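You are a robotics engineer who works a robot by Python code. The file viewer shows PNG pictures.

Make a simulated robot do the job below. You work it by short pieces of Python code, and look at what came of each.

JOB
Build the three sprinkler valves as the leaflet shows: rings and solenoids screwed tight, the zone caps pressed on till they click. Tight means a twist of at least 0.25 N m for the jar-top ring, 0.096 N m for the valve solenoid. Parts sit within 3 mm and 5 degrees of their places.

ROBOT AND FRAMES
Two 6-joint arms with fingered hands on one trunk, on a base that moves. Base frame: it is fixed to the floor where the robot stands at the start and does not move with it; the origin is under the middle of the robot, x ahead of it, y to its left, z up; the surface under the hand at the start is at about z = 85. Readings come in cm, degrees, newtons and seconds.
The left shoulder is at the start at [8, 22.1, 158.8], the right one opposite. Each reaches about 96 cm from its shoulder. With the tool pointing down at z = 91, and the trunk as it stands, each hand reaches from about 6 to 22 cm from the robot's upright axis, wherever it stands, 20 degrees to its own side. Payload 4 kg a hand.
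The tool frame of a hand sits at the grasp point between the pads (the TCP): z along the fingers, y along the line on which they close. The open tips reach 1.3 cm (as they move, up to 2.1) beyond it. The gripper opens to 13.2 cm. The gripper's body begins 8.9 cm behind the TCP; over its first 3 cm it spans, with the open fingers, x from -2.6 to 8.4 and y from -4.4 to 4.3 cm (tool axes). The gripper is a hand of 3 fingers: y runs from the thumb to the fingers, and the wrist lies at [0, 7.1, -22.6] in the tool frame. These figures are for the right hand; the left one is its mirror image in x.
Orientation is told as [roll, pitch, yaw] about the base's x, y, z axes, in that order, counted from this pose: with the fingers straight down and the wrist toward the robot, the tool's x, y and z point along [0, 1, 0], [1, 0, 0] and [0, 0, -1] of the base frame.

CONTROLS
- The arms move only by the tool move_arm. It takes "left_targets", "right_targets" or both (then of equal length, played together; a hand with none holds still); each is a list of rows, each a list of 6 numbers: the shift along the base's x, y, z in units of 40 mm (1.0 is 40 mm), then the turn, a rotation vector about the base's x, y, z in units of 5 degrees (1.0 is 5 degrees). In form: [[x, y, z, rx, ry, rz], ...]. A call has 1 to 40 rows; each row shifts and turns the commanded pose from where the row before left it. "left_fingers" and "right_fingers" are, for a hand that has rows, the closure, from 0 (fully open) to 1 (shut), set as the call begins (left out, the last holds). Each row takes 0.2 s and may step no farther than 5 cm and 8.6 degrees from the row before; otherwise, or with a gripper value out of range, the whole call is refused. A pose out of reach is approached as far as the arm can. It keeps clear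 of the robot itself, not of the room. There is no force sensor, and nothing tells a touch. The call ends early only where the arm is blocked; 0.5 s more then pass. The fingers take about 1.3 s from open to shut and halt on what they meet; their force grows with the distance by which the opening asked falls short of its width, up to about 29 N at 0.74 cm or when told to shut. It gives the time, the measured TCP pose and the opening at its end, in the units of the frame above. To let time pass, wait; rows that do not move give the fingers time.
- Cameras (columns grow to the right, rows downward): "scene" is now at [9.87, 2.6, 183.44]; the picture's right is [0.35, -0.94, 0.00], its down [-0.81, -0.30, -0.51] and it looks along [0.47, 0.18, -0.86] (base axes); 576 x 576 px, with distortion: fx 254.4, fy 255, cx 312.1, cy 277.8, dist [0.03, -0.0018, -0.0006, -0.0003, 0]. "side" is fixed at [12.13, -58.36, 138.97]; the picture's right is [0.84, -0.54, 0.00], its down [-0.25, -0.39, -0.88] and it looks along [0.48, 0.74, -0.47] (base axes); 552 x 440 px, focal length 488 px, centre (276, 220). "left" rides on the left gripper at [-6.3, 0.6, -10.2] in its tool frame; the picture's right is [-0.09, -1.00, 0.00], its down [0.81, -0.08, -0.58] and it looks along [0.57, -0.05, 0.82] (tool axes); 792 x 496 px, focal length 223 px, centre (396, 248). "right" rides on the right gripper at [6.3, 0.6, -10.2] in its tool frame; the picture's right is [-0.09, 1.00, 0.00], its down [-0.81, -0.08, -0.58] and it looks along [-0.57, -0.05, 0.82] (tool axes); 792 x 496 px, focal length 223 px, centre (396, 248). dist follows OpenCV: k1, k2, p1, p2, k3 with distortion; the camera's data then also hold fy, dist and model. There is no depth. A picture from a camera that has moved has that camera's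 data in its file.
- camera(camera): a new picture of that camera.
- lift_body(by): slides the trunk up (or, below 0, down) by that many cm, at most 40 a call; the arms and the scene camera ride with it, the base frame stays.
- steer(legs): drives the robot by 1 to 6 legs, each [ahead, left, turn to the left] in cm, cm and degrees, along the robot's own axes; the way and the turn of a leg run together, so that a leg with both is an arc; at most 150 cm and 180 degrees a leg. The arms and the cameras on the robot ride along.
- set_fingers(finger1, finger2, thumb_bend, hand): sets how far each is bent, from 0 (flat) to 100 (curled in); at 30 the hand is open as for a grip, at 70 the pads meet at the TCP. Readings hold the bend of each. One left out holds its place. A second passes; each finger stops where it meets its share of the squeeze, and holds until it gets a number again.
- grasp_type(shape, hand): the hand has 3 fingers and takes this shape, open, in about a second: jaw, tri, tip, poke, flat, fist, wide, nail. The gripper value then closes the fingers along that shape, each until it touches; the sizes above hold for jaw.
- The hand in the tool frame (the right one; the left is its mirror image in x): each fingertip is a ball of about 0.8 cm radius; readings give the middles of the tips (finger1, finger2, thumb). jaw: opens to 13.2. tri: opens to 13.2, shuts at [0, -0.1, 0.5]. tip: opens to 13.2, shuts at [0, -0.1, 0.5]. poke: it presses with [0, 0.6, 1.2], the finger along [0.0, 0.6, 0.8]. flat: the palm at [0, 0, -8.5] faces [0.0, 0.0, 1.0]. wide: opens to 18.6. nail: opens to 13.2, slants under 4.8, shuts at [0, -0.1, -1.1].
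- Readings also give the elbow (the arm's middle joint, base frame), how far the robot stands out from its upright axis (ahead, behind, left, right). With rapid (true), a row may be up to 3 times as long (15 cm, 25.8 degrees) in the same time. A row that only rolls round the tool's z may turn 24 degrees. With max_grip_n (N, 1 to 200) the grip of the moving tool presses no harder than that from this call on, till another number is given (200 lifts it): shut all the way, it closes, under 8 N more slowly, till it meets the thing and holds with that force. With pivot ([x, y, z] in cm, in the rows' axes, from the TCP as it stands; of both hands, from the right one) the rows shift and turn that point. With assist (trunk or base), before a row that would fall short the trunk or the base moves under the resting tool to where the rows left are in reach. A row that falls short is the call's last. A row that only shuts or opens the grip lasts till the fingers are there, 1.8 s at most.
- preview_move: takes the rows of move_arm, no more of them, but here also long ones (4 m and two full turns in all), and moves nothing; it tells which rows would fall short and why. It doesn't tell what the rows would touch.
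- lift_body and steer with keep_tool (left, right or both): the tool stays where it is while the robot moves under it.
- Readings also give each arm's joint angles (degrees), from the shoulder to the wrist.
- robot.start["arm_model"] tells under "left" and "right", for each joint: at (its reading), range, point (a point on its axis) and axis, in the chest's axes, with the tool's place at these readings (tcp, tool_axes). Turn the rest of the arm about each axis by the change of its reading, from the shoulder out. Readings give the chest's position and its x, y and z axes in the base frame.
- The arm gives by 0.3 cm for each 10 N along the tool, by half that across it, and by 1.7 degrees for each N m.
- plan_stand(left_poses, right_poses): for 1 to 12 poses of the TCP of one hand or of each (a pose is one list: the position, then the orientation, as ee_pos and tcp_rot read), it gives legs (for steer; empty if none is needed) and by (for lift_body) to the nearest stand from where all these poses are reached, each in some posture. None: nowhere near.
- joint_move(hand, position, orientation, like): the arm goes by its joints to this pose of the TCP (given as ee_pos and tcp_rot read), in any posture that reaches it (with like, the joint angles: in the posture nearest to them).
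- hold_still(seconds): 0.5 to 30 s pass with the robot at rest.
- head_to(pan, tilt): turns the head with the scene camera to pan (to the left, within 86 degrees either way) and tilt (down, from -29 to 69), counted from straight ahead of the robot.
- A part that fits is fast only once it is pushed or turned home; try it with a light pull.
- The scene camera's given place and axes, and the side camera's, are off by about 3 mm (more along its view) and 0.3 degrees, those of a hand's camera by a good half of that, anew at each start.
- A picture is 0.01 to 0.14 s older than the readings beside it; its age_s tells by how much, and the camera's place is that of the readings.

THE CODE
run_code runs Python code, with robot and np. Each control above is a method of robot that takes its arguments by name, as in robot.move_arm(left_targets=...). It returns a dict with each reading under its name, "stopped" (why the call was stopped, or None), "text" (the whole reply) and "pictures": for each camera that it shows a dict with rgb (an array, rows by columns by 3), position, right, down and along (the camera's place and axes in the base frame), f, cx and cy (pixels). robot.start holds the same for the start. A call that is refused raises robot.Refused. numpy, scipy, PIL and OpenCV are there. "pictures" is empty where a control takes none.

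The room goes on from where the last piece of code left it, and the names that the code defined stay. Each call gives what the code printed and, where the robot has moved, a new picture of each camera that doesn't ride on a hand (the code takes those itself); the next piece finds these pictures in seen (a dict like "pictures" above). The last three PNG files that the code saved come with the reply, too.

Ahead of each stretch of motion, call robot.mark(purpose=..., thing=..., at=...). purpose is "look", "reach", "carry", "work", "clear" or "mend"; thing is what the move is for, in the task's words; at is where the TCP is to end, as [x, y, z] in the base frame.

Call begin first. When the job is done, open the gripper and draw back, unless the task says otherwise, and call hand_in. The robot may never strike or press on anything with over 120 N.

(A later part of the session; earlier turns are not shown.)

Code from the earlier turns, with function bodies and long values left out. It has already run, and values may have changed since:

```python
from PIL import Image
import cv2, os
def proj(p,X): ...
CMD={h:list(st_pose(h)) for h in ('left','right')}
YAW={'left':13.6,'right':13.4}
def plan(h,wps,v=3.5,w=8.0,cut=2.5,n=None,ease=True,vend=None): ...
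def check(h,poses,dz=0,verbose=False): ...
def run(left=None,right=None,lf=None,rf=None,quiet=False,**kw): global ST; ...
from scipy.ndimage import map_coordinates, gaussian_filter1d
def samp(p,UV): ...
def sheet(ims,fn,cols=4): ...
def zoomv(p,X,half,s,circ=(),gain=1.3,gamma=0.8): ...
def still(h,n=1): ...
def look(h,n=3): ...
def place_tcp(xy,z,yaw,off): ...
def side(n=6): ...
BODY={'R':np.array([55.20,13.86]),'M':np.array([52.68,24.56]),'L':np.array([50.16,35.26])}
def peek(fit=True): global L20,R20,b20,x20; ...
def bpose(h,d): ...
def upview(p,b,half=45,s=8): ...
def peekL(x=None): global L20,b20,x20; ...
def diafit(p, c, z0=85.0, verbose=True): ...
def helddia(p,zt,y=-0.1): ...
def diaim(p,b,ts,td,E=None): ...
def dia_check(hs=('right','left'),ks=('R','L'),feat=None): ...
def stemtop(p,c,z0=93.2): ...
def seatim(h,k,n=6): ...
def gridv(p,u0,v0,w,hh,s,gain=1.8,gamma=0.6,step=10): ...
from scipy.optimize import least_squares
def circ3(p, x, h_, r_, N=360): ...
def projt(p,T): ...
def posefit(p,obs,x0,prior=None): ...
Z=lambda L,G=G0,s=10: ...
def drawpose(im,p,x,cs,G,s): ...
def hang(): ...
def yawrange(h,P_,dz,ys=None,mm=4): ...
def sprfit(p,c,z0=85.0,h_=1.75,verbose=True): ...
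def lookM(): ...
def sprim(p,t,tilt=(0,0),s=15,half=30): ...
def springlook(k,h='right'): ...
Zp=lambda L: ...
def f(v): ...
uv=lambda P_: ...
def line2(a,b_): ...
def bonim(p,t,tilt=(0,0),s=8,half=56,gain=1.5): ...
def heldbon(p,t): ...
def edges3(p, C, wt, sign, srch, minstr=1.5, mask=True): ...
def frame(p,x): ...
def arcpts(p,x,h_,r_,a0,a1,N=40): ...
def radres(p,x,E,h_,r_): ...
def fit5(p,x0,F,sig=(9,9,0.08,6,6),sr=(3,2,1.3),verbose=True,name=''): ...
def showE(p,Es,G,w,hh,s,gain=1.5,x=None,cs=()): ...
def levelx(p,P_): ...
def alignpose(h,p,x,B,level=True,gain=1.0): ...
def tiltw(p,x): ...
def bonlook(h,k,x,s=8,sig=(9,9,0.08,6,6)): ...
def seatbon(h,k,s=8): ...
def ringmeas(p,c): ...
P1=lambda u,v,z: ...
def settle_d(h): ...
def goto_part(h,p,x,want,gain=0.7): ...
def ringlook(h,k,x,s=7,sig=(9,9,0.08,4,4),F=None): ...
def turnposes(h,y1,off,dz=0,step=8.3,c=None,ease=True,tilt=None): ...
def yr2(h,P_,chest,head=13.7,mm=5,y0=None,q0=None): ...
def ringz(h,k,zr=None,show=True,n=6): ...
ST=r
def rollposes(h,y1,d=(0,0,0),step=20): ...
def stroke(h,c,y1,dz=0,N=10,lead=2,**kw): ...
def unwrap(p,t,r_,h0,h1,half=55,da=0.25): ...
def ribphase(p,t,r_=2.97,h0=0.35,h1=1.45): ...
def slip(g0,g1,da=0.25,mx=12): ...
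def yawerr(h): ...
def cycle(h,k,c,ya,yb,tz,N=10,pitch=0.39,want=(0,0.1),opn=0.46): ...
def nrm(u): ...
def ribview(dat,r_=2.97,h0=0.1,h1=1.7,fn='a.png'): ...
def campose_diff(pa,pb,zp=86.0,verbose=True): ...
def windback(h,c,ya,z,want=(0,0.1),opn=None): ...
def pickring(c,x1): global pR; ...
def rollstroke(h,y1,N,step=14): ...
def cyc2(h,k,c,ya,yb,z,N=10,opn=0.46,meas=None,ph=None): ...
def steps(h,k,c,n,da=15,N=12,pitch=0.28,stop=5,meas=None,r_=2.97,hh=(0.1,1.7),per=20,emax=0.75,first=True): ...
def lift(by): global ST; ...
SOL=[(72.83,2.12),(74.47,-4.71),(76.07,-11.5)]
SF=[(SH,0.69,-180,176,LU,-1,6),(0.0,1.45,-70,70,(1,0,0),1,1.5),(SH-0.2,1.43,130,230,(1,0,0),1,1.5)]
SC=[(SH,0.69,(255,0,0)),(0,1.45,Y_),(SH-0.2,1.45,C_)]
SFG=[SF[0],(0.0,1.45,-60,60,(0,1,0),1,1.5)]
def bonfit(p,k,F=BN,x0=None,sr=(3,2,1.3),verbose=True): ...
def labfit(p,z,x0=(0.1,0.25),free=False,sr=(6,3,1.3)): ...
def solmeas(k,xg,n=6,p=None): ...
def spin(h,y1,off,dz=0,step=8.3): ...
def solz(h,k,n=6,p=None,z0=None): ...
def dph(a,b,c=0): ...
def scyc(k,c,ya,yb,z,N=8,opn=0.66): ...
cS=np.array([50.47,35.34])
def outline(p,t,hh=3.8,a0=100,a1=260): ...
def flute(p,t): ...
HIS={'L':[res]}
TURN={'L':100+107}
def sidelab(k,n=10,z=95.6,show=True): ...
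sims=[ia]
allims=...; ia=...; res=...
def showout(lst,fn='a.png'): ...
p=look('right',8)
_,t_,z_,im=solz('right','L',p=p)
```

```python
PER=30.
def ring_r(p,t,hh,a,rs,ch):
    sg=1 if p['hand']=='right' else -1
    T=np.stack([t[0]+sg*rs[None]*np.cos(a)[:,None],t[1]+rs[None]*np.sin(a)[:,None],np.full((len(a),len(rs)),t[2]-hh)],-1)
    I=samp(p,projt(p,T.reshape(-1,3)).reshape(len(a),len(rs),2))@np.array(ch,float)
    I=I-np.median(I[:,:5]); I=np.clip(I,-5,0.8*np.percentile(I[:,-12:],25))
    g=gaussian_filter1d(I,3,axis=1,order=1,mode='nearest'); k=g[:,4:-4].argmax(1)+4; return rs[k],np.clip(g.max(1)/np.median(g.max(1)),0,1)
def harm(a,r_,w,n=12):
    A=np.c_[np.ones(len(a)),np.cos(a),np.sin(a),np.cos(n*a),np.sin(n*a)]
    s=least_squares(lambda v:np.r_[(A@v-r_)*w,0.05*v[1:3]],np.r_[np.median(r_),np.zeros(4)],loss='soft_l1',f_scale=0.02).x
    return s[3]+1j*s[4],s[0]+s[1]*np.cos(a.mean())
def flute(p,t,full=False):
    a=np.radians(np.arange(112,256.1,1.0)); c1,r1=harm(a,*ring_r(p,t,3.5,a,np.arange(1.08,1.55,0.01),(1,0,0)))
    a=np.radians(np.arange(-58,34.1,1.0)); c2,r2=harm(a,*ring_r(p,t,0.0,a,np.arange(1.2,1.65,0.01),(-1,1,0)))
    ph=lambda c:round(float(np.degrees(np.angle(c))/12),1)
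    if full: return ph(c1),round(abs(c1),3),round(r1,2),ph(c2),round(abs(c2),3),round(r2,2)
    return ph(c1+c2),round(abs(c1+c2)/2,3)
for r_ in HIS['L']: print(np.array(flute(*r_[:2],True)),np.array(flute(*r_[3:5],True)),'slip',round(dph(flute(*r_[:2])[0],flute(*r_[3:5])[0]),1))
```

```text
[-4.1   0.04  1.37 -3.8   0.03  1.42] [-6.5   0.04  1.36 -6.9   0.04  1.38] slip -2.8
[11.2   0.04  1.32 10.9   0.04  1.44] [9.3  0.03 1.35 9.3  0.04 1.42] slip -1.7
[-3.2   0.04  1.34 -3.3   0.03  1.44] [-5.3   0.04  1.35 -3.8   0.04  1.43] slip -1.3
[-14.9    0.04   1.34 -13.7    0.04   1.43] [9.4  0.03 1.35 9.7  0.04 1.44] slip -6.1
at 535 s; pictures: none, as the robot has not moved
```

```python
def many(k,c,ya,yb,z,n,N=8,dz=0.04,sd=True):
    allims=[]; sims=[]
    for i in range(n):
        res,ims,s_=scyc(k,c,ya,yb,z-dz*i,N=N); HIS[k].append(res); TURN[k]+=ya-yb; allims+=ims
        print('   phases',np.array(flute(*res[:2],True))[[0,3]],np.array(flute(*res[3:5],True))[[0,3]])
        if sd: zz,ia=sidelab(k); sims.append(ia)
        if s_<-7.5 or s_>2.5 or yawerr('right')>0.25: break
    sheet([cv2.resize(x,None,fx=0.45,fy=0.45) for x in allims[-6:]],'a.png',min(6,len(allims)))
    if sd: sheet(sims[-4:],'b.png',min(4,len(sims)))
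    print(TURN); return res
res=many('L',cS,234,122,97.4,4)
```

```text
axis [50.2  35.17] (37) body bottom z 95.759 sideways 0.009 (82) in tool [-0.05  0.04  1.65]
axis [50.18 35.23] (28) body bottom z 95.641 sideways 0.003 (87) in tool [-0.03  0.03  1.66]
== t=541.5 z 95.759 -> 95.641; slip -2.7 (amp 0.040 0.037); yaw err -0.2; w 2.29 q [-57.5, 27.5, 0.0, 56.8, -31.9, -109.2, -54.6]
   phases [6.8 6. ] [3.7 3.6]
side: label near edge v 166.00 -> body bottom z 95.696
axis [50.01 35.33] (37) body bottom z 95.767 sideways -0.008 (82) in tool [0.   0.04 1.78]
axis [50.22 35.29] (29) body bottom z 95.700 sideways -0.001 (81) in tool [-0.06 -0.01  1.76]
== t=548.0 z 95.767 -> 95.700; slip -9.8 (amp 0.040 0.037); yaw err -0.1; w 2.46 q [-57.6, 27.5, 0.0, 57.0, -32.0, -109.1, -54.7]
   phases [-4.3 -4.6] [-14.7 -13.8]
side: label near edge v 166.40 -> body bottom z 95.603
{'L': 762}
at 548 s; pictures: scene, side, a.png, b.png
```

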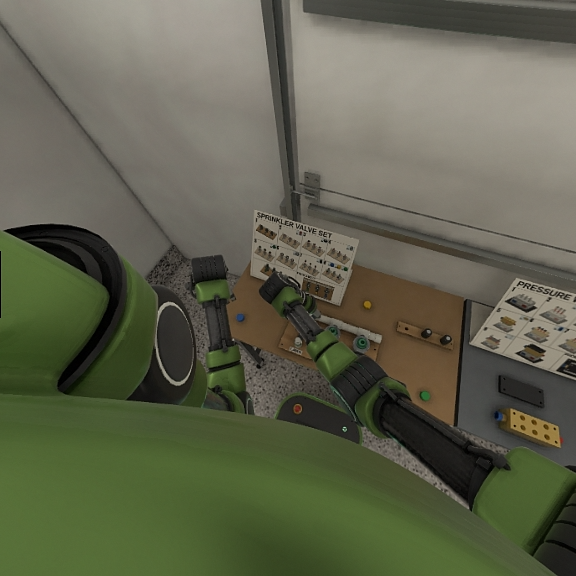

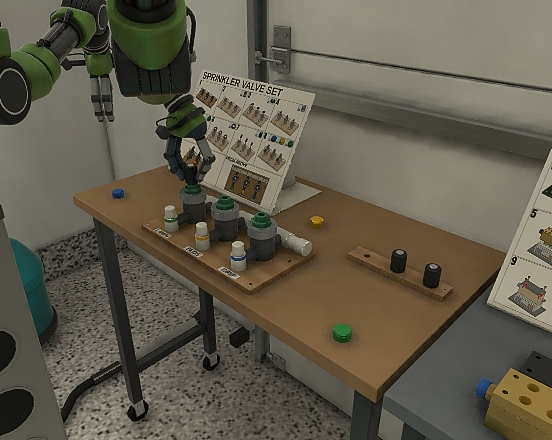

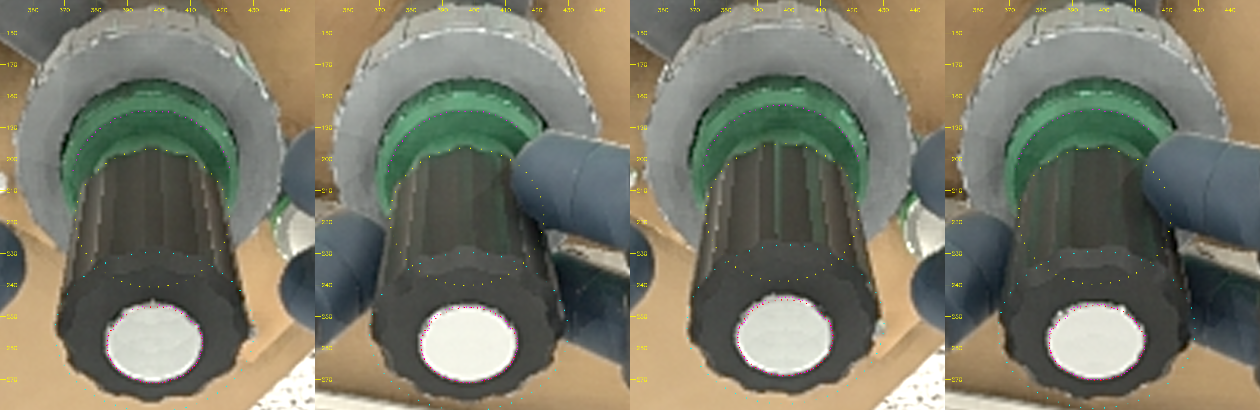

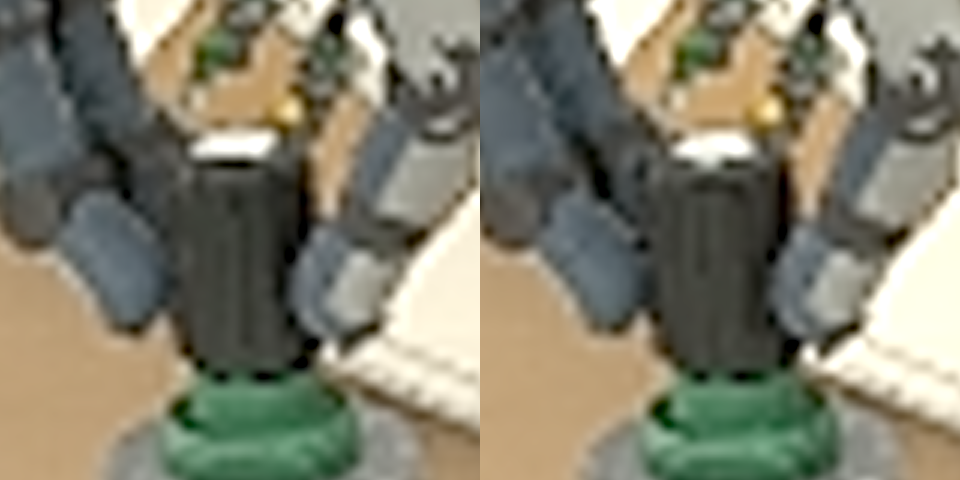

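```python
for r_ in HIS['L']: print(r_[3]['tipsnow'], round(r_[2],2), round(r_[5],2))
def release(k,opn=0.66):
    pa=look('right',6); run(right=still('right',1),rf=opn,quiet=True); pb=look('right',6); v=campose_diff(pa,pb); _,t_,z_,_=solz('right',k,p=pb); _,ta,_,_=solz('right',k,p=pa)
    print(f'   torque about {-v[2]/1.7:.2f} Nm; flutes {flute(pa,ta)} -> {flute(pb,t_)}'); return -v[2]/1.7
release('L')
res=many('L',cS,234,122,97.3,1)
```

```text
[[1.18, 1.69, 0.54], [-1.18, 1.68, 0.57], [0.03, -1.96, 0.46]] 96.06 95.86
[[1.2, 1.74, 0.47], [-1.2, 1.83, 0.54], [0.03, -2.02, 0.39]] 95.98 95.94
[[1.18, 1.69, 0.6], [-1.13, 1.7, 0.6], [-0.01, -2.01, 0.39]] 95.95 95.92
[[1.17, 1.72, 0.51], [-1.17, 1.66, 0.59], [-0.01, -1.96, 0.39]] 95.85 95.87
[[1.15, 1.51, 0.55], [-1.11, 1.75, 0.5], [0.0, -2.11, 0.5]] 95.76 95.64
[[1.26, 1.55, 0.4], [-1.14, 1.69, 0.4], [0.03, -2.09, 0.25]] 95.77 95.7
hand turned [-0.12  0.18  0.  ] moved [-0.02 -0.05  0.02] 253 pts, med res 0.106
axis [50.21 35.22] (37) body bottom z 95.654 sideways -0.003 (86) in tool [-0.09  0.03  1.74]
axis [50.22 35.29] (29) body bottom z 95.700 sideways 0.000 (81) in tool [-0.06 -0.01  1.76]
   torque about -0.00 Nm; flutes (-14.1, np.float64(0.038)) -> (-13.7, np.float64(0.039))
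axis [50.05 35.2 ] (37) body bottom z 95.661 sideways 0.000 (86) in tool [0.05 0.04 1.73]
axis [50.14 35.25] (30) body bottom z 95.589 sideways 0.001 (74) in tool [0.06 0.11 1.67]
== t=554.7 z 95.661 -> 95.589; slip -1.7 (amp 0.040 0.041); yaw err -0.2; w 2.03 q [-57.5, 27.5, 0.0, 56.7, -32.0, -109.0, -54.4]
   phases [7.5 8.5] [6.4 6.2]
side: label near edge v 167.10 -> body bottom z 95.442
{'L': 874}
at 555 s; pictures: scene, side, a.png, b.png
```

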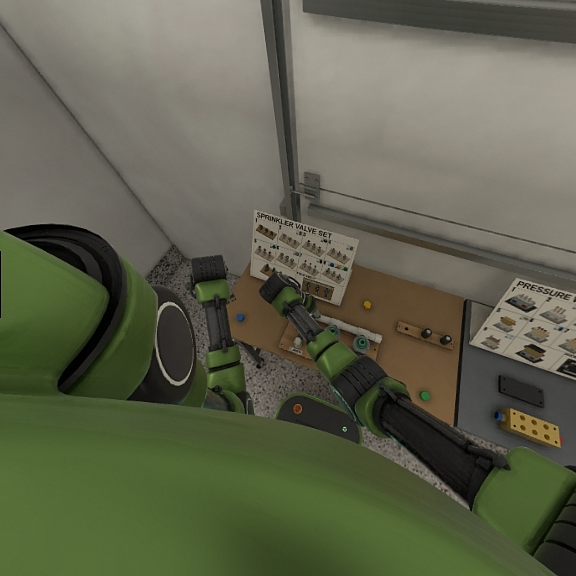

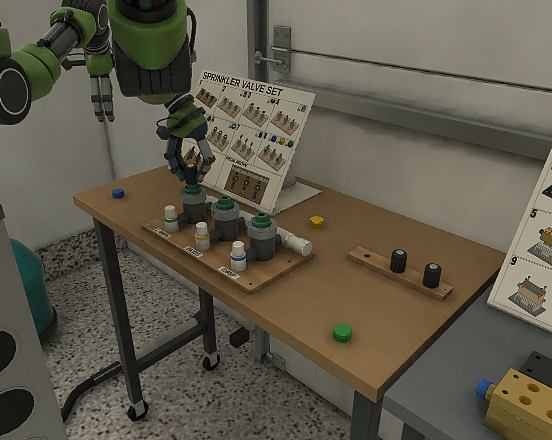

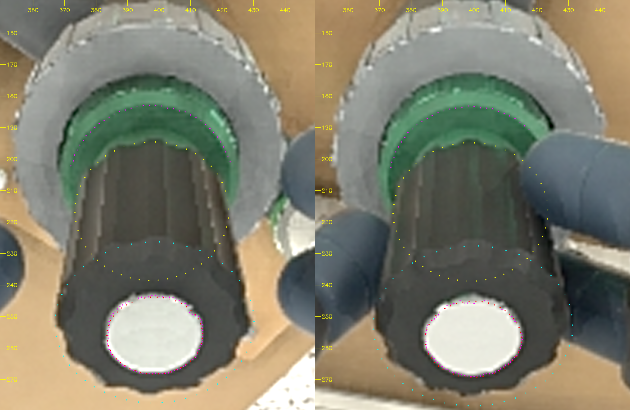

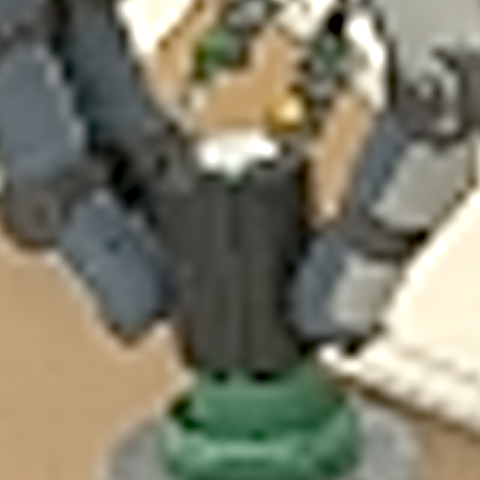

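```python
def many(k,c,ya,yb,z,n,N=8,dz=0.06,zstop=95.0):
    allims=[]
    for i in range(n):
        res,ims,s_=scyc(k,c,ya,yb,z-dz*i,N=N); HIS[k].append(res); TURN[k]+=ya-yb; allims+=ims
        if s_<-11 or s_>2.5 or yawerr('right')>0.15 or res[5]<zstop: break
    sheet([cv2.resize(x,None,fx=0.45,fy=0.45) for x in allims[-6:]],'a.png',min(6,len(allims)))
    print(TURN); return res
res=many('L',cS,234,122,97.2,5)
```

```text
axis [50.2  35.25] (37) body bottom z 95.483 sideways -0.046 (67) in tool [0.03 0.15 1.69]
axis [50.25 35.32] (30) body bottom z 95.554 sideways 0.000 (77) in tool [0.04 0.19 1.67]
== t=561.0 z 95.483 -> 95.554; slip -0.9 (amp 0.038 0.040); yaw err 0.0; w 2.02 q [-57.4, 27.6, 0.0, 56.5, -32.0, -108.8, -54.7]
axis [50.06 35.35] (37) body bottom z 95.554 sideways -0.000 (89) in tool [0.07 0.07 1.75]
axis [50.32 35.24] (30) body bottom z 95.479 sideways 0.001 (73) in tool [0.06 0.11 1.68]
== t=567.6 z 95.554 -> 95.479; slip -3.8 (amp 0.038 0.038); yaw err -0.1; w 1.97 q [-57.3, 27.5, 0.0, 56.6, -31.7, -108.6, -54.7]
axis [50.15 35.28] (37) body bottom z 95.481 sideways -0.003 (73) in tool [0.09 0.08 1.64]
axis [50.06 35.27] (28) body bottom z 95.392 sideways 0.014 (85) in tool [-0.08  0.12  1.55]
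== t=573.9 z 95.481 -> 95.392; slip -8.8 (amp 0.042 0.038); yaw err 0.2; w 2.19 q [-57.6, 27.6, 0.0, 56.0, -32.0, -108.5, -54.5]
{'L': 1210}
at 574 s; pictures: scene, side, a.png
```

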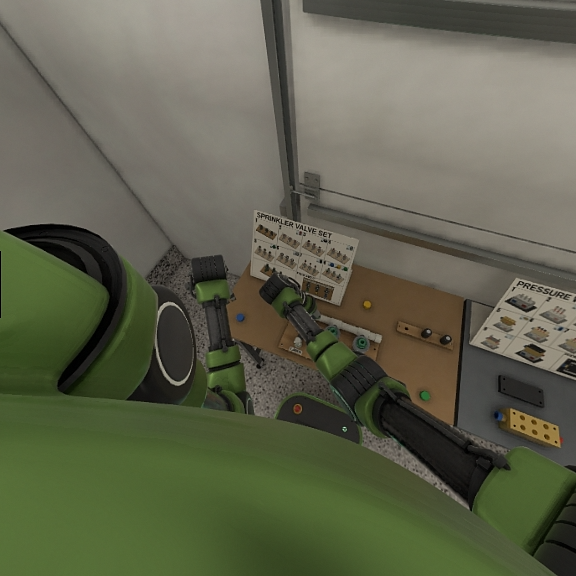

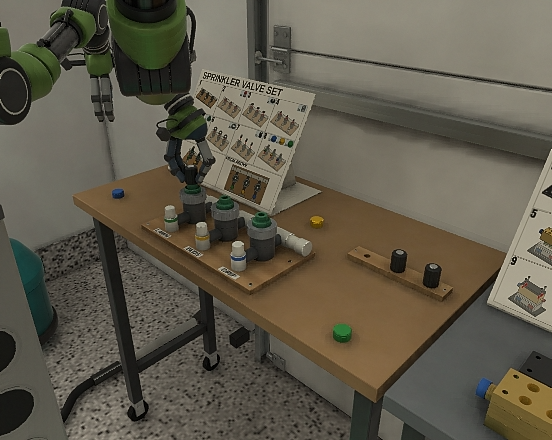

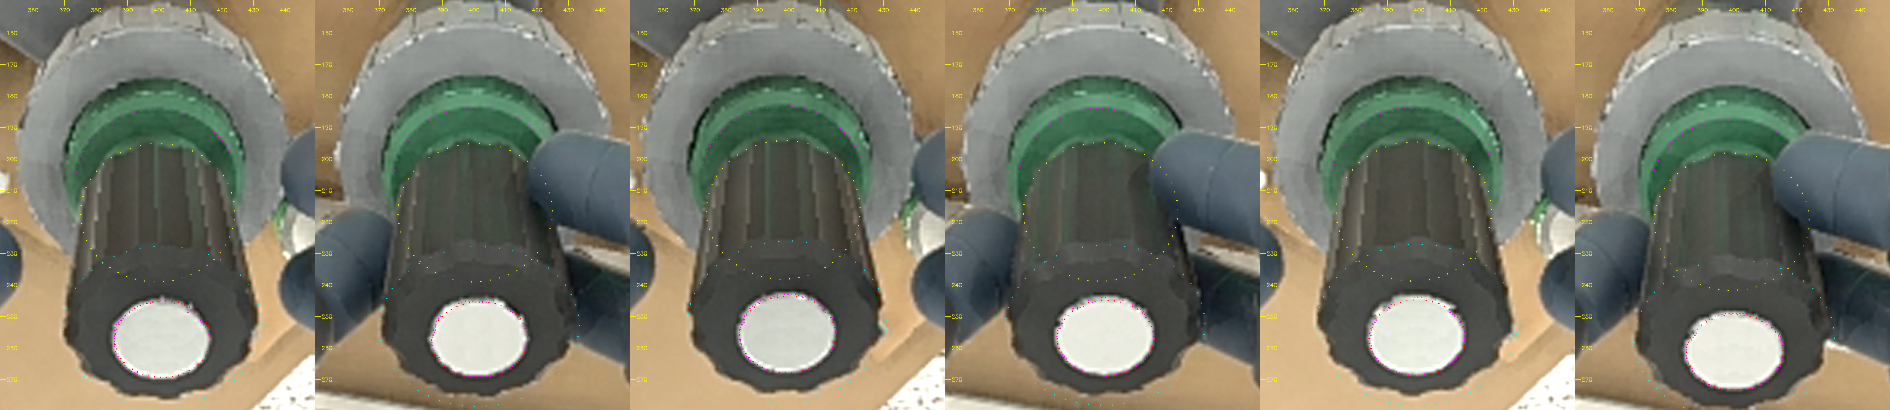

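```python
print(res[3]['tipsnow']); release('L')
```

```text
[[1.24, 1.77, 0.54], [-1.19, 1.82, 0.47], [-0.05, -2.08, 0.39]]
hand turned [ 0.15 -0.05 -0.25] moved [ 0.    0.07 -0.  ] 284 pts, med res 0.303
axis [50.12 35.18] (37) body bottom z 95.488 sideways 0.001 (80) in tool [-0.04  0.03  1.58]
axis [50.06 35.27] (28) body bottom z 95.392 sideways 0.015 (86) in tool [-0.08  0.11  1.55]
   torque about 0.15 Nm; flutes (-1.4, np.float64(0.038)) -> (-1.5, np.float64(0.043))
at 575 s; pictures: scene, side
```

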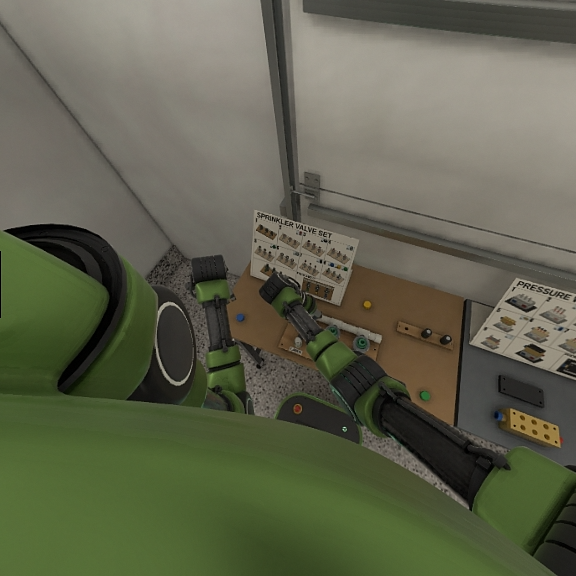

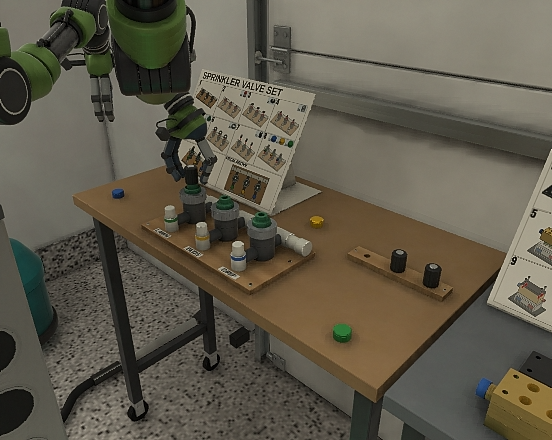

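```python
def snug(k,c,ya,z,n,da=12,N=13,back=True,stop=7):
    h='right'
    if back: windback(h,c,ya,z,want=(0,0.06),opn=0.66)
    p0,t0,z0,im0=solz(h,k,n=4); f=flute(p0,t0)[0]; lag=0
    for i in range(n):
        y0=YAW[h]; p_=CMD[h][0]
        ps=(still(h,1) if i==0 and back else [])+[np.array([*p_,y0-da*fr,0,0]) for fr in (0.55,1.0)]
        run(right=ps,rf=1.0,max_grip_n=N,quiet=True)
        p1,t1,z1,im1=solz(h,k,n=4); f1=flute(p1,t1)[0]; s_=dph(f,f1,-da/2); f=f1; lag+=s_
        print(f'-- yaw {YAW[h]:.0f} slip {s_:.1f} total lag {lag:.1f} yaw err {yawerr(h)} w {ST[h+"_gripper_width"]} tips {p1["tipsnow"]}')
        if s_<-stop and i>0: break
    sheet([im0,im1],'a.png',2); return p1,t1
p1,t1=snug('L',cS,190,97.05,4)
```

```text
axis [50.15 35.14] (37) body bottom z 95.466 sideways 0.005 (81) in tool [-0.02  0.09  1.63]
axis [50.1  35.22] (29) body bottom z 95.490 sideways 0.016 (78) in tool [0.02 0.18 1.55]
-- yaw 178 slip -12.1 total lag -12.1 yaw err 0.2 w 2.22 tips [[1.24, 1.78, 0.43], [-1.24, 1.85, 0.57], [0.0, -1.89, 0.48]]
axis [50.17 35.28] (27) body bottom z 95.459 sideways 0.014 (75) in tool [-0.18  0.16  1.57]
-- yaw 166 slip -11.9 total lag -24.0 yaw err 0.3 w 2.2 tips [[1.17, 1.56, 0.38], [-1.19, 1.89, 0.53], [0.0, -1.89, 0.48]]
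at 580 s; pictures: scene, side, a.png
```

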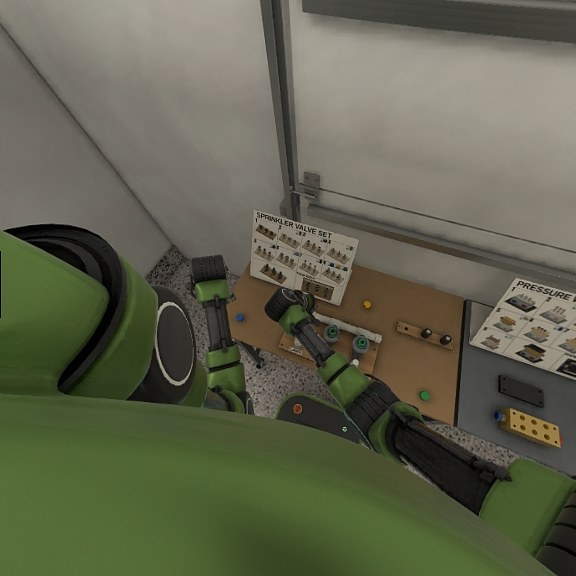

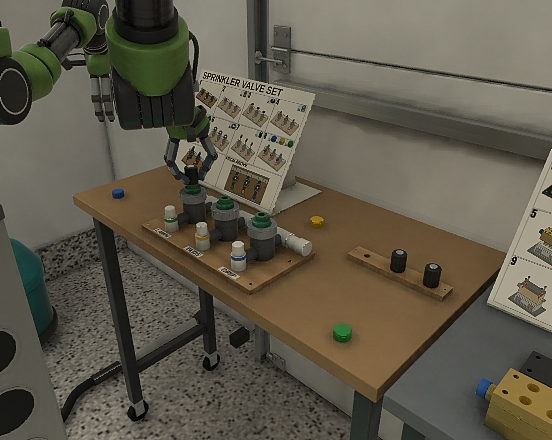

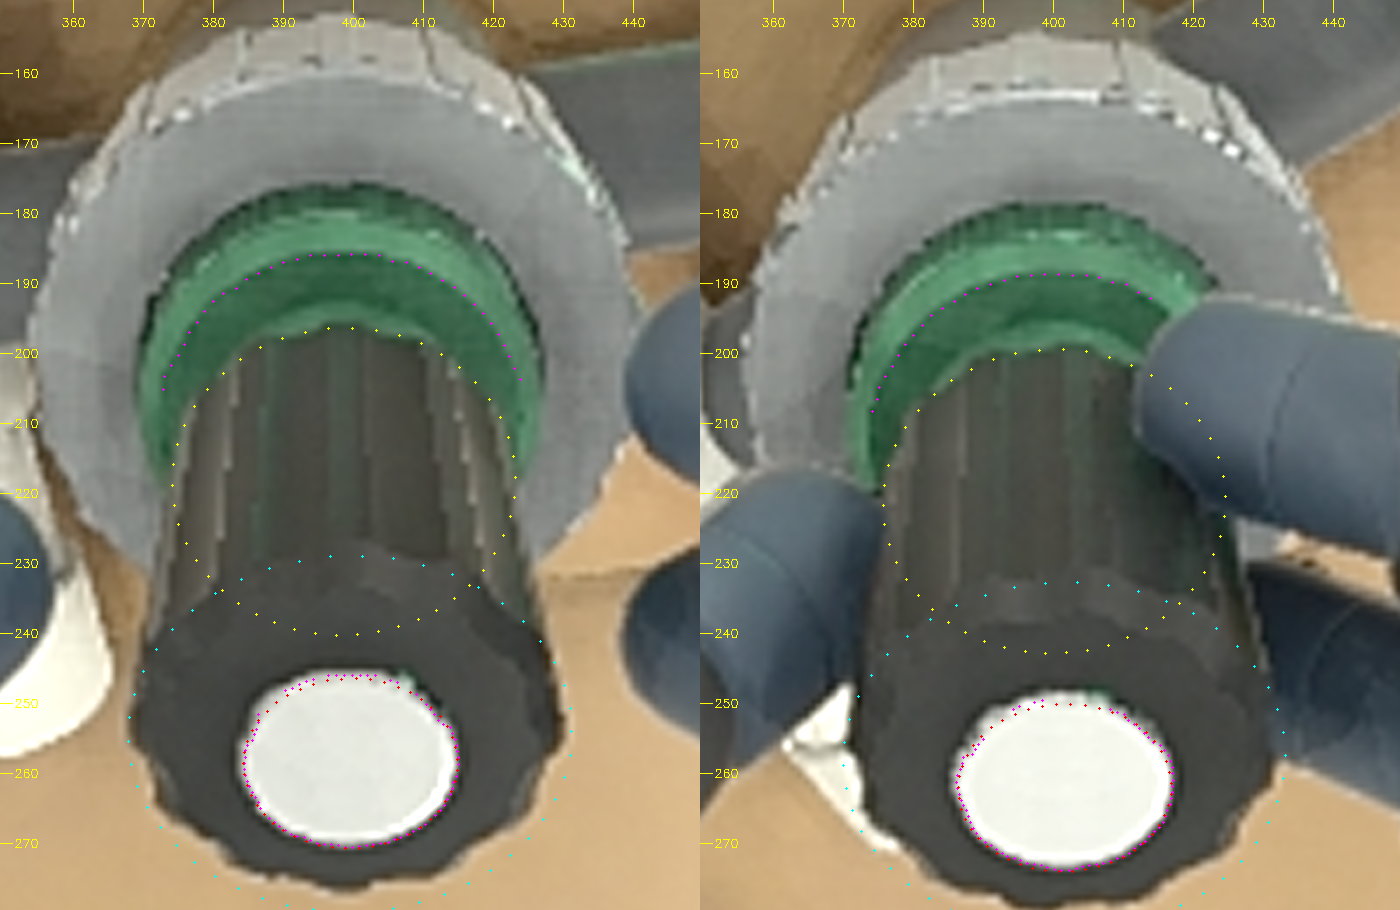

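```python
robot.mark(purpose='clear',thing='valve solenoid',at=[50.3,35.3,102.5])
release('L',opn=0.62); print(yawerr('right'))
ps=side(16); Image.fromarray(zoomv(ps,[*BODY['L'],96],26,16,circ=[(BODY['L'],95.46,1.45,(255,255,0)),(BODY['L'],95.27,1.22,(255,0,0))],gain=2.0,gamma=0.7)).save('a.png')
```

```text
hand turned [ 0.14  0.05 -0.39] moved [-0.13  0.19  0.07] 400 pts, med res 0.055
axis [50.19 35.35] (37) body bottom z 95.443 sideways 0.003 (78) in tool [-0.01  0.01  1.69]
axis [50.17 35.28] (27) body bottom z 95.459 sideways 0.015 (75) in tool [-0.18  0.16  1.57]
   torque about 0.23 Nm; flutes (12.5, np.float64(0.035)) -> (11.9, np.float64(0.036))
0.0
at 581 s; pictures: scene, side, a.png
```

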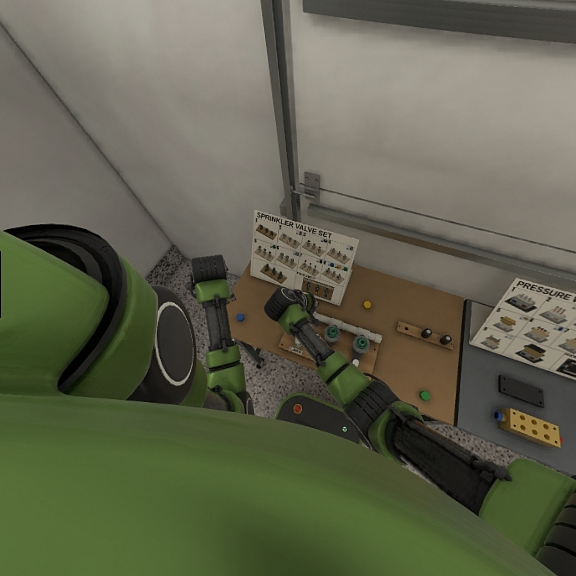

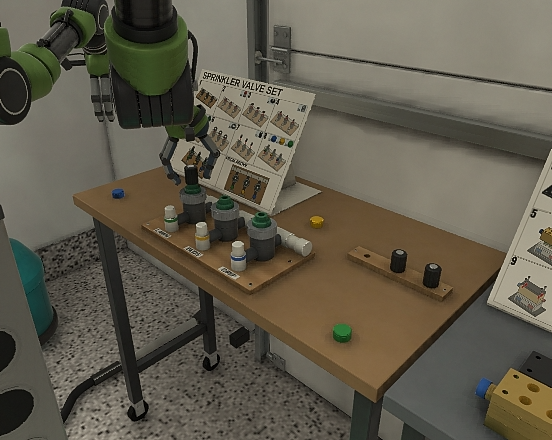

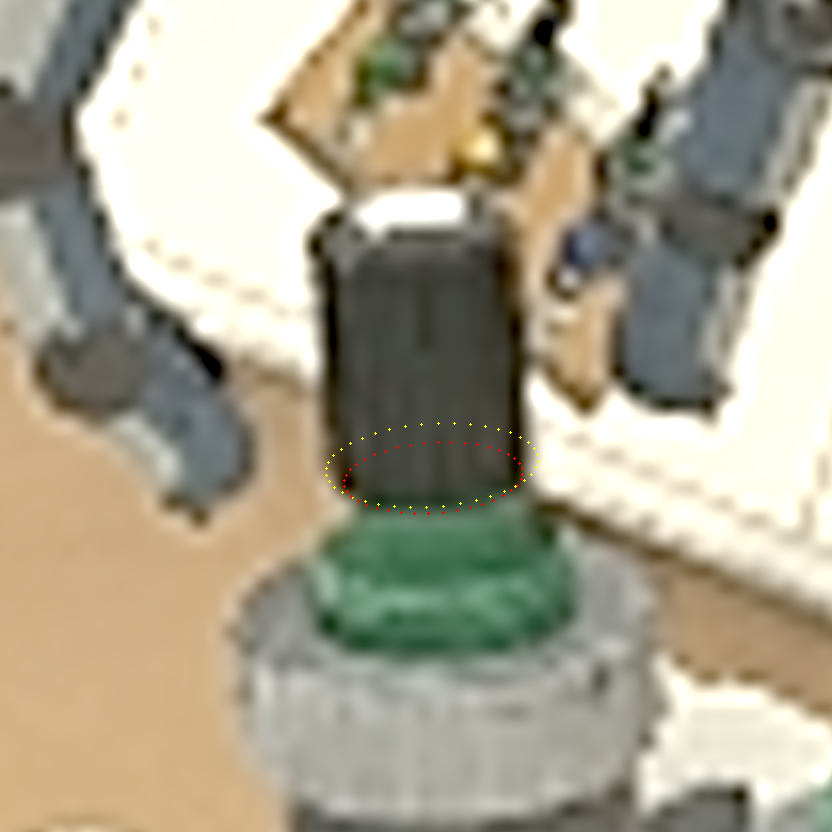

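```python
SZ={'L':95.45}
P2=np.array(SOL[1])+[0.53,0.08]; print(yr2('right',[*P2,88.2],ST['chest position']),yr2('right',[*P2,94],ST['chest position']))
c0=CMD['right'][0]
wps=[(c0[0],c0[1],103.2,166),(57,27,102.5,168),(P2[0]-1,P2[1]+2,97,172),(*P2,94.5,172),(*P2,88.18,172)]
ps_=plan('right',wps,v=3.6,w=7.5,cut=1.6)
ps_=ps_[:-1]+[0.35*ps_[-2]+0.65*ps_[-1],ps_[-1]] if np.linalg.norm(ps_[-1][:3]-ps_[-2][:3])>0.9 else ps_
print(np.array(ps_)[:,:4].round(1),check('right',ps_))
```

```text
([180, 44], 46.4) ([176, 56], 46.4)
[[ 50.5  35.4  99.  166. ]
 [ 50.7  35.2 102.6 166. ]
 [ 52.8  32.4 103.  166.7]
 [ 55.   29.6 102.7 167.4]
 [ 57.1  26.7 102.4 168. ]
 [ 58.9  23.7 101.9 168.5]
 [ 60.7  20.6 101.3 168.9]
 [ 62.4  17.5 100.7 169.3]
 [ 64.2  14.4 100.2 169.7]
 [ 66.   11.3  99.6 170.1]
 [ 67.8   8.3  99.  170.5]
 [ 69.5   5.2  98.4 170.9]
 [ 71.3   2.1  97.9 171.4]
 [ 73.1  -1.   97.3 171.8]
 [ 74.5  -3.7  95.7 172. ]
 [ 75.   -4.6  92.3 172. ]
 [ 75.   -4.6  89.4 172. ]
 [ 75.   -4.6  88.6 172. ]
 [ 75.   -4.6  88.2 172. ]] ((np.float64(16.5), 14, array([   2.,    3.,   88.,  -15.,  -53., -156.])), array([   4.,    6.,   71.,  -18.,  -40., -152.]))
at 581 s; pictures: none, as the robot has not moved
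```

```python
robot.mark(purpose='reach',thing='valve solenoid',at=[74.7,-4.7,88.2])
run(right=ps_+ps_[-1:])
def pickmeas(P,n=5):
    p=look('right',n); x,E=fit5(p,levelx(p,[*P,86.22]),SF[:2],sig=(9,9,0.01,.01,.01),sr=(6,3,2,1.3),name='solenoid'); print(frame(p,x)[0],p['tcp'])
    Image.fromarray(showE(p,E,(330,170),140,130,6,x=x,cs=SC)).save('a.png'); return p,x
pR,x1=pickmeas(SOL[1])
```

```text
t=585.7 right at [74.83 -4.87 88.29] rot [0.1, -0.1, 171.9] err [-0.17 -0.24  0.11] [-0.09  0.11 -0.1 ] w=5.04 q=[4.0, 4.6, 0.0, 73.5, -17.4, -40.9, -153.1] chest z 158.73
solenoid pose [-0.169, 0.248, 1.992, 0.173, 0.169] [(89, -0.0), (35, -0.024)]
[74.52 -4.6  86.22] [74.75 -4.79 88.21]
at 586 s; pictures: scene, side, a.png
```

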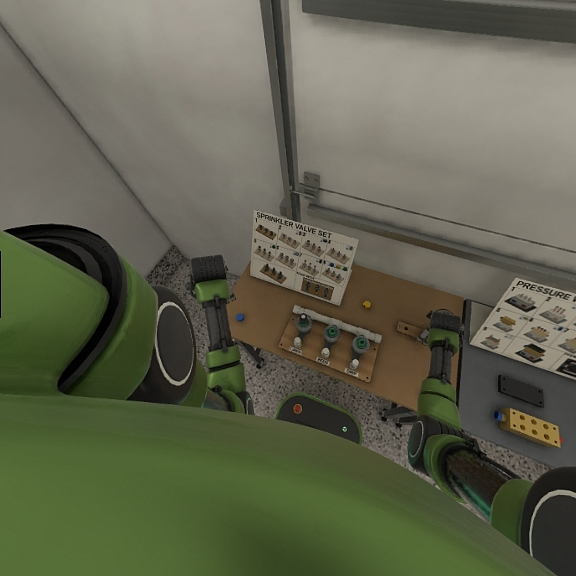

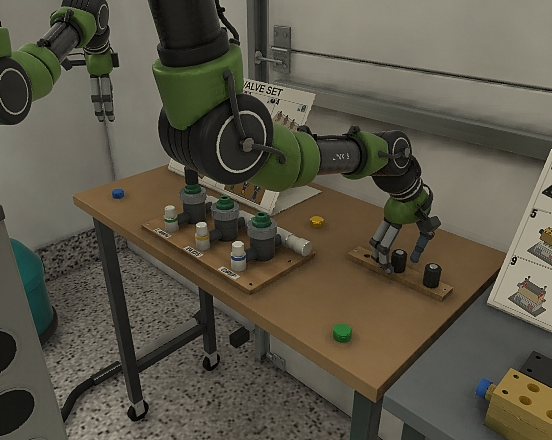

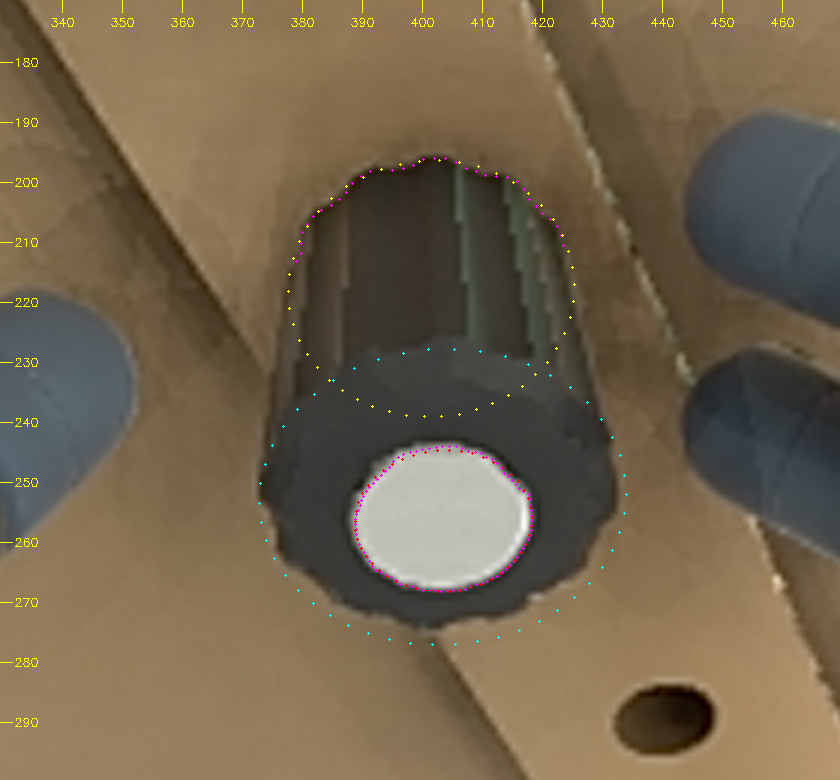

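```python
def gripsol(P,p,x):
    d=0.7*p['Rt']@np.array([x[0],x[1]-0.17,0]); d[2]=0
    if np.linalg.norm(d)>0.07:
        run(right=[np.array(bpose('right',d))]*2,rf=0.72); p,x=pickmeas(P,4)
    if abs(x[0])<0.15 and abs(x[1]-0.17)<0.17:
        run(right=still('right',1),rf=1.0,max_grip_n=6)
        p=look('right',6); print(p['tipsnow']); x,E=fit5(p,x,SF[:2],sig=(9,9,0.01,6,6),name='gripped'); print(tiltw(p,x))
        Image.fromarray(showE(p,E,(330,170),140,130,6,x=x,cs=SC)).save('a.png')
    return p,x
pR,x1=gripsol(SOL[1],pR,x1)
```

```text
t=586.7 right at [74.64 -4.75 88.15] rot [0.1, -0.1, 172.0] err [-0.32 -0.24 -0.03] [-0.09  0.11  0.  ] w=3.66 q=[3.7, 4.6, 0.0, 73.5, -17.8, -40.9, -152.5] chest z 158.73
solenoid pose [0.09, 0.141, 1.915, 0.247, 0.063] [(88, -0.002), (34, -0.02)]
[74.54 -4.68 86.22] [74.7  -4.6  88.13]
t=588.1 right at [74.65 -4.76 88.15] rot [0.1, -0.1, 171.9] err [-0.31 -0.25 -0.03] [-0.09  0.11 -0.1 ] w=2.3 q=[3.7, 4.6, 0.0, 73.5, -17.8, -40.9, -152.5] chest z 158.73
[[1.18, 1.88, 0.55], [-1.14, 1.84, 0.5], [-0.01, -1.99, 0.26]]
gripped pose [0.046, 0.214, 1.914, 0.969, 1.01] [(74, 0.005), (27, -0.005)]
[-1.  -0.6]
at 588 s; pictures: scene, side, a.png
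```

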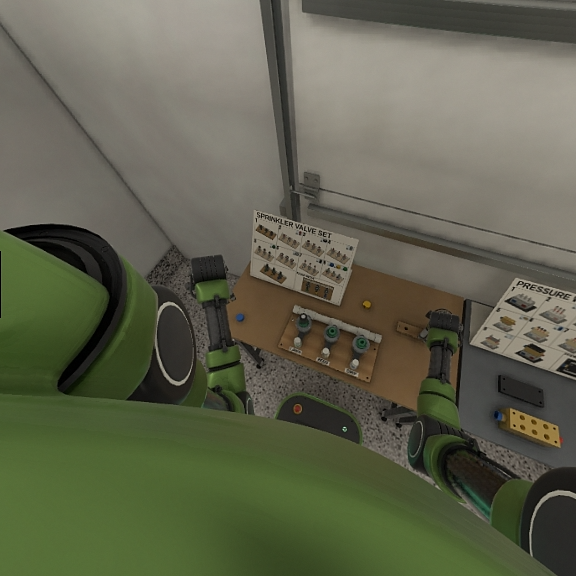

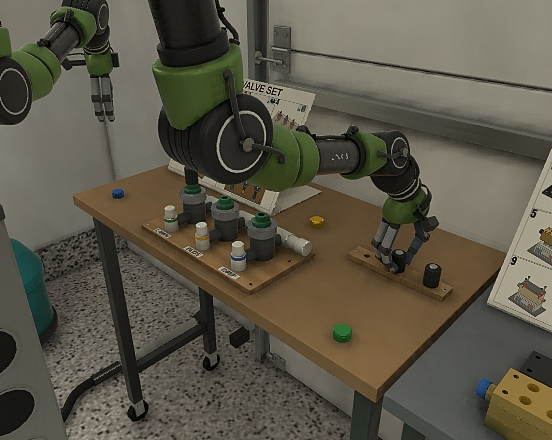

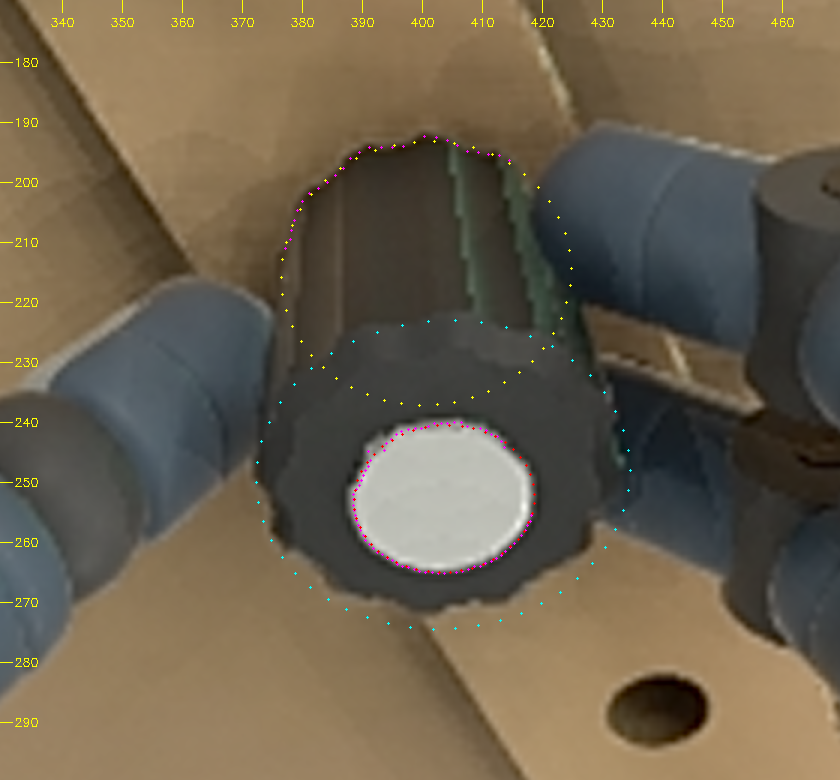

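```python
xg=x1.copy(); print(yr2('right',[52.9,24.6,97.5],ST['chest position']))
def carrysol(k,c,ya,via,zh=99.2):
    c0=CMD['right'][0]; y0=YAW['right']; Pt=place_tcp(np.array(c),zh,ya,xg[:2])
    first=[np.array([*(c0+[0,0,z]),y0,0,0]) for z in (0.5,1.4)]
    sv=[CMD['right'][0].copy(),CMD['right'][1]]; CMD['right'][0]=first[-1][:3].copy()
    ps=plan('right',[(c0[0],c0[1],93,y0)]+via+[(*Pt[:2],zh+1.5,ya),(*Pt,ya)],v=3.6,w=7.5,cut=2.5); CMD['right'][0]=sv[0]
    return first+ps
ps_=carrysol('M',(52.97,24.62),224,[(70,1.5,99.8,182),(58,19.5,101.3,214)]); print(np.array(ps_)[:,:4].round(1),check('right',ps_))
```

```text
([225, 125], 42.3)
[[ 75.   -4.5  88.7 172. ]
 [ 75.   -4.5  89.6 172. ]
 [ 75.   -4.5  91.5 172. ]
 [ 73.9  -3.3  94.4 174.1]
 [ 72.3  -1.3  96.6 177.3]
 [ 70.7   0.7  98.8 180.7]
 [ 68.8   3.3  99.9 185.2]
 [ 66.9   6.1 100.2 190.3]
 [ 65.    9.  100.4 195.3]
 [ 63.1  11.8 100.7 200.3]
 [ 61.2  14.6 100.9 205.4]
 [ 59.3  17.5 101.1 210.4]
 [ 57.3  20.2 101.2 215.3]
 [ 55.   22.7 100.9 220.1]
 [ 53.2  24.7 100.3 223.7]
 [ 53.1  24.8  99.2 224. ]] ((np.float64(7.3), 14, array([ -44.,   -3.,  102.,  -10.,  -60., -165.])), array([ -44.,   -3.,  100.,  -10.,  -59., -164.]))
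at 588 s; pictures: none, as the robot has not moved
```

```python
robot.mark(purpose='carry',thing='valve solenoid',at=[52.8,24.7,97.9])
run(right=ps_+ps_[-1:]*2)
pR,xl,ob,im=solmeas('M',xg)
x1,E1=fit5(pR,xg,SFG,sig=(9,9,0.01,6,6),name='sol'); print(tiltw(pR,x1)); Image.fromarray(im).save('a.png')
```

```text
t=591.9 right at [52.84 24.55 99.22] rot [-0.1, -0.4, -135.9] err [-0.25 -0.25  0.02] [-0.21  0.36  0.1 ] w=2.32 q=[-44.1, -3.9, 0.0, 101.9, -9.9, -59.4, -164.4] chest z 158.74
label moved [ 0.01 -0.03] free z 1.74 tilt [ 0.4 -1.2] bottom [52.7  24.32 97.47] bonnet [52.78 24.45] 37 off [-0.08 -0.12] tcp [52.83 24.51 99.39] err z 0.02
sol pose [0.062, 0.222, 1.913, 0.982, 0.461] [(76, 0.01), (18, 0.009)]
[ 0.8 -0.8]
at 592 s; pictures: scene, side, a.png
```

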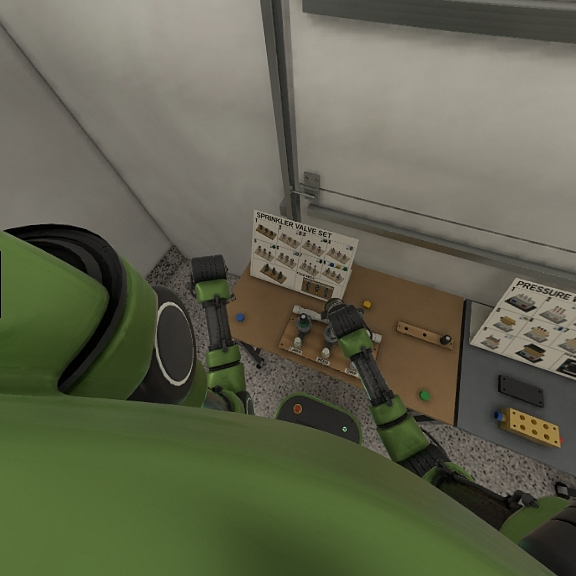

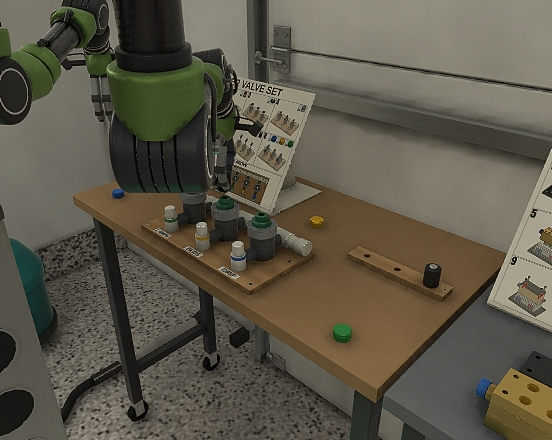

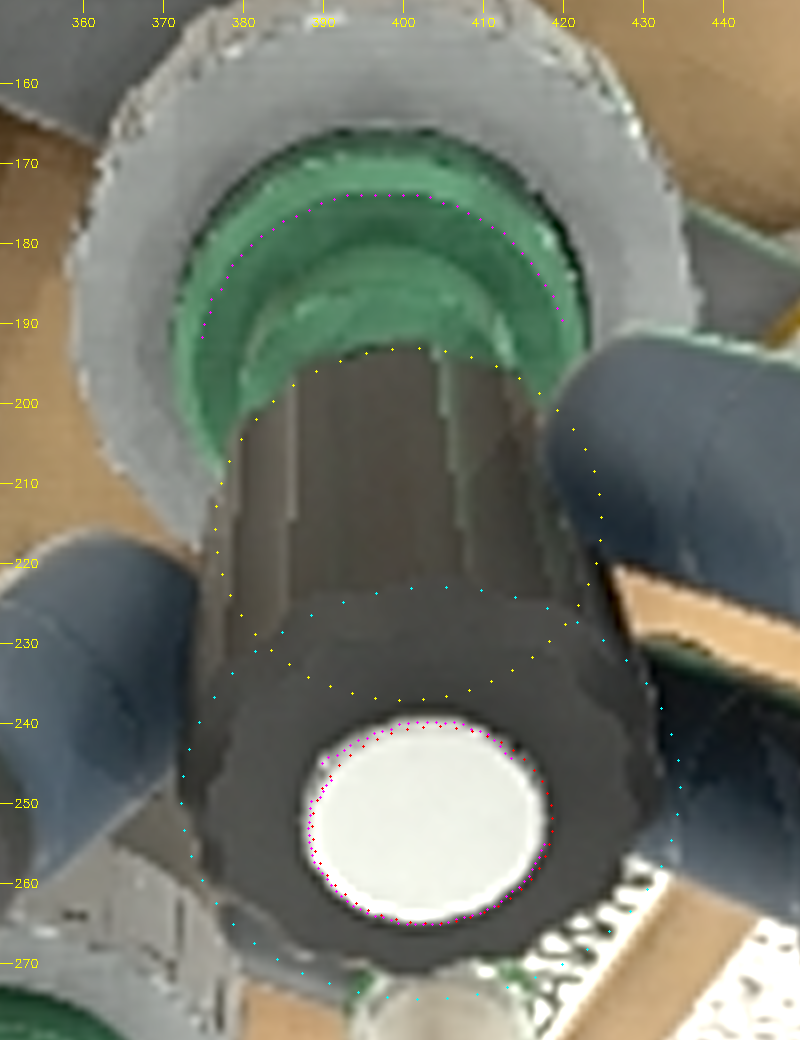

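```python
xg=np.array([0.05,0.218,1.93,1.0,0.6])
def lowersol(k,p,ob,zb):
    w=list(alignpose('right',p,xg,[ob[0],ob[1],zb],gain=0.85)); w[2]=zb+xg[2]-0.05
    ps=plan('right',[tuple(w)],v=0.8); run(right=ps+ps[-1:]*1)
    p,xl,ob,im=solmeas(k,xg); Image.fromarray(im).save('a.png'); return p,ob
pR,ob=lowersol('M',pR,ob,96.35)
```

```text
t=592.8 right at [52.85 24.81 98.39] rot [1.0, -0.6, -136.0] err [-0.29 -0.13  0.16] [-0.24  0.4   0.  ] w=2.32 q=[-44.9, -3.5, 0.0, 99.8, -11.7, -58.3, -163.3] chest z 158.74
label moved [-0.01 -0.  ] free z 1.76 tilt [-0.2 -0.1] bottom [52.82 24.62 96.43] bonnet [52.83 24.57] 34 off [-0.01  0.05] tcp [52.92 24.84 98.36] err z 0.16
at 593 s; pictures: scene, side, a.png
```

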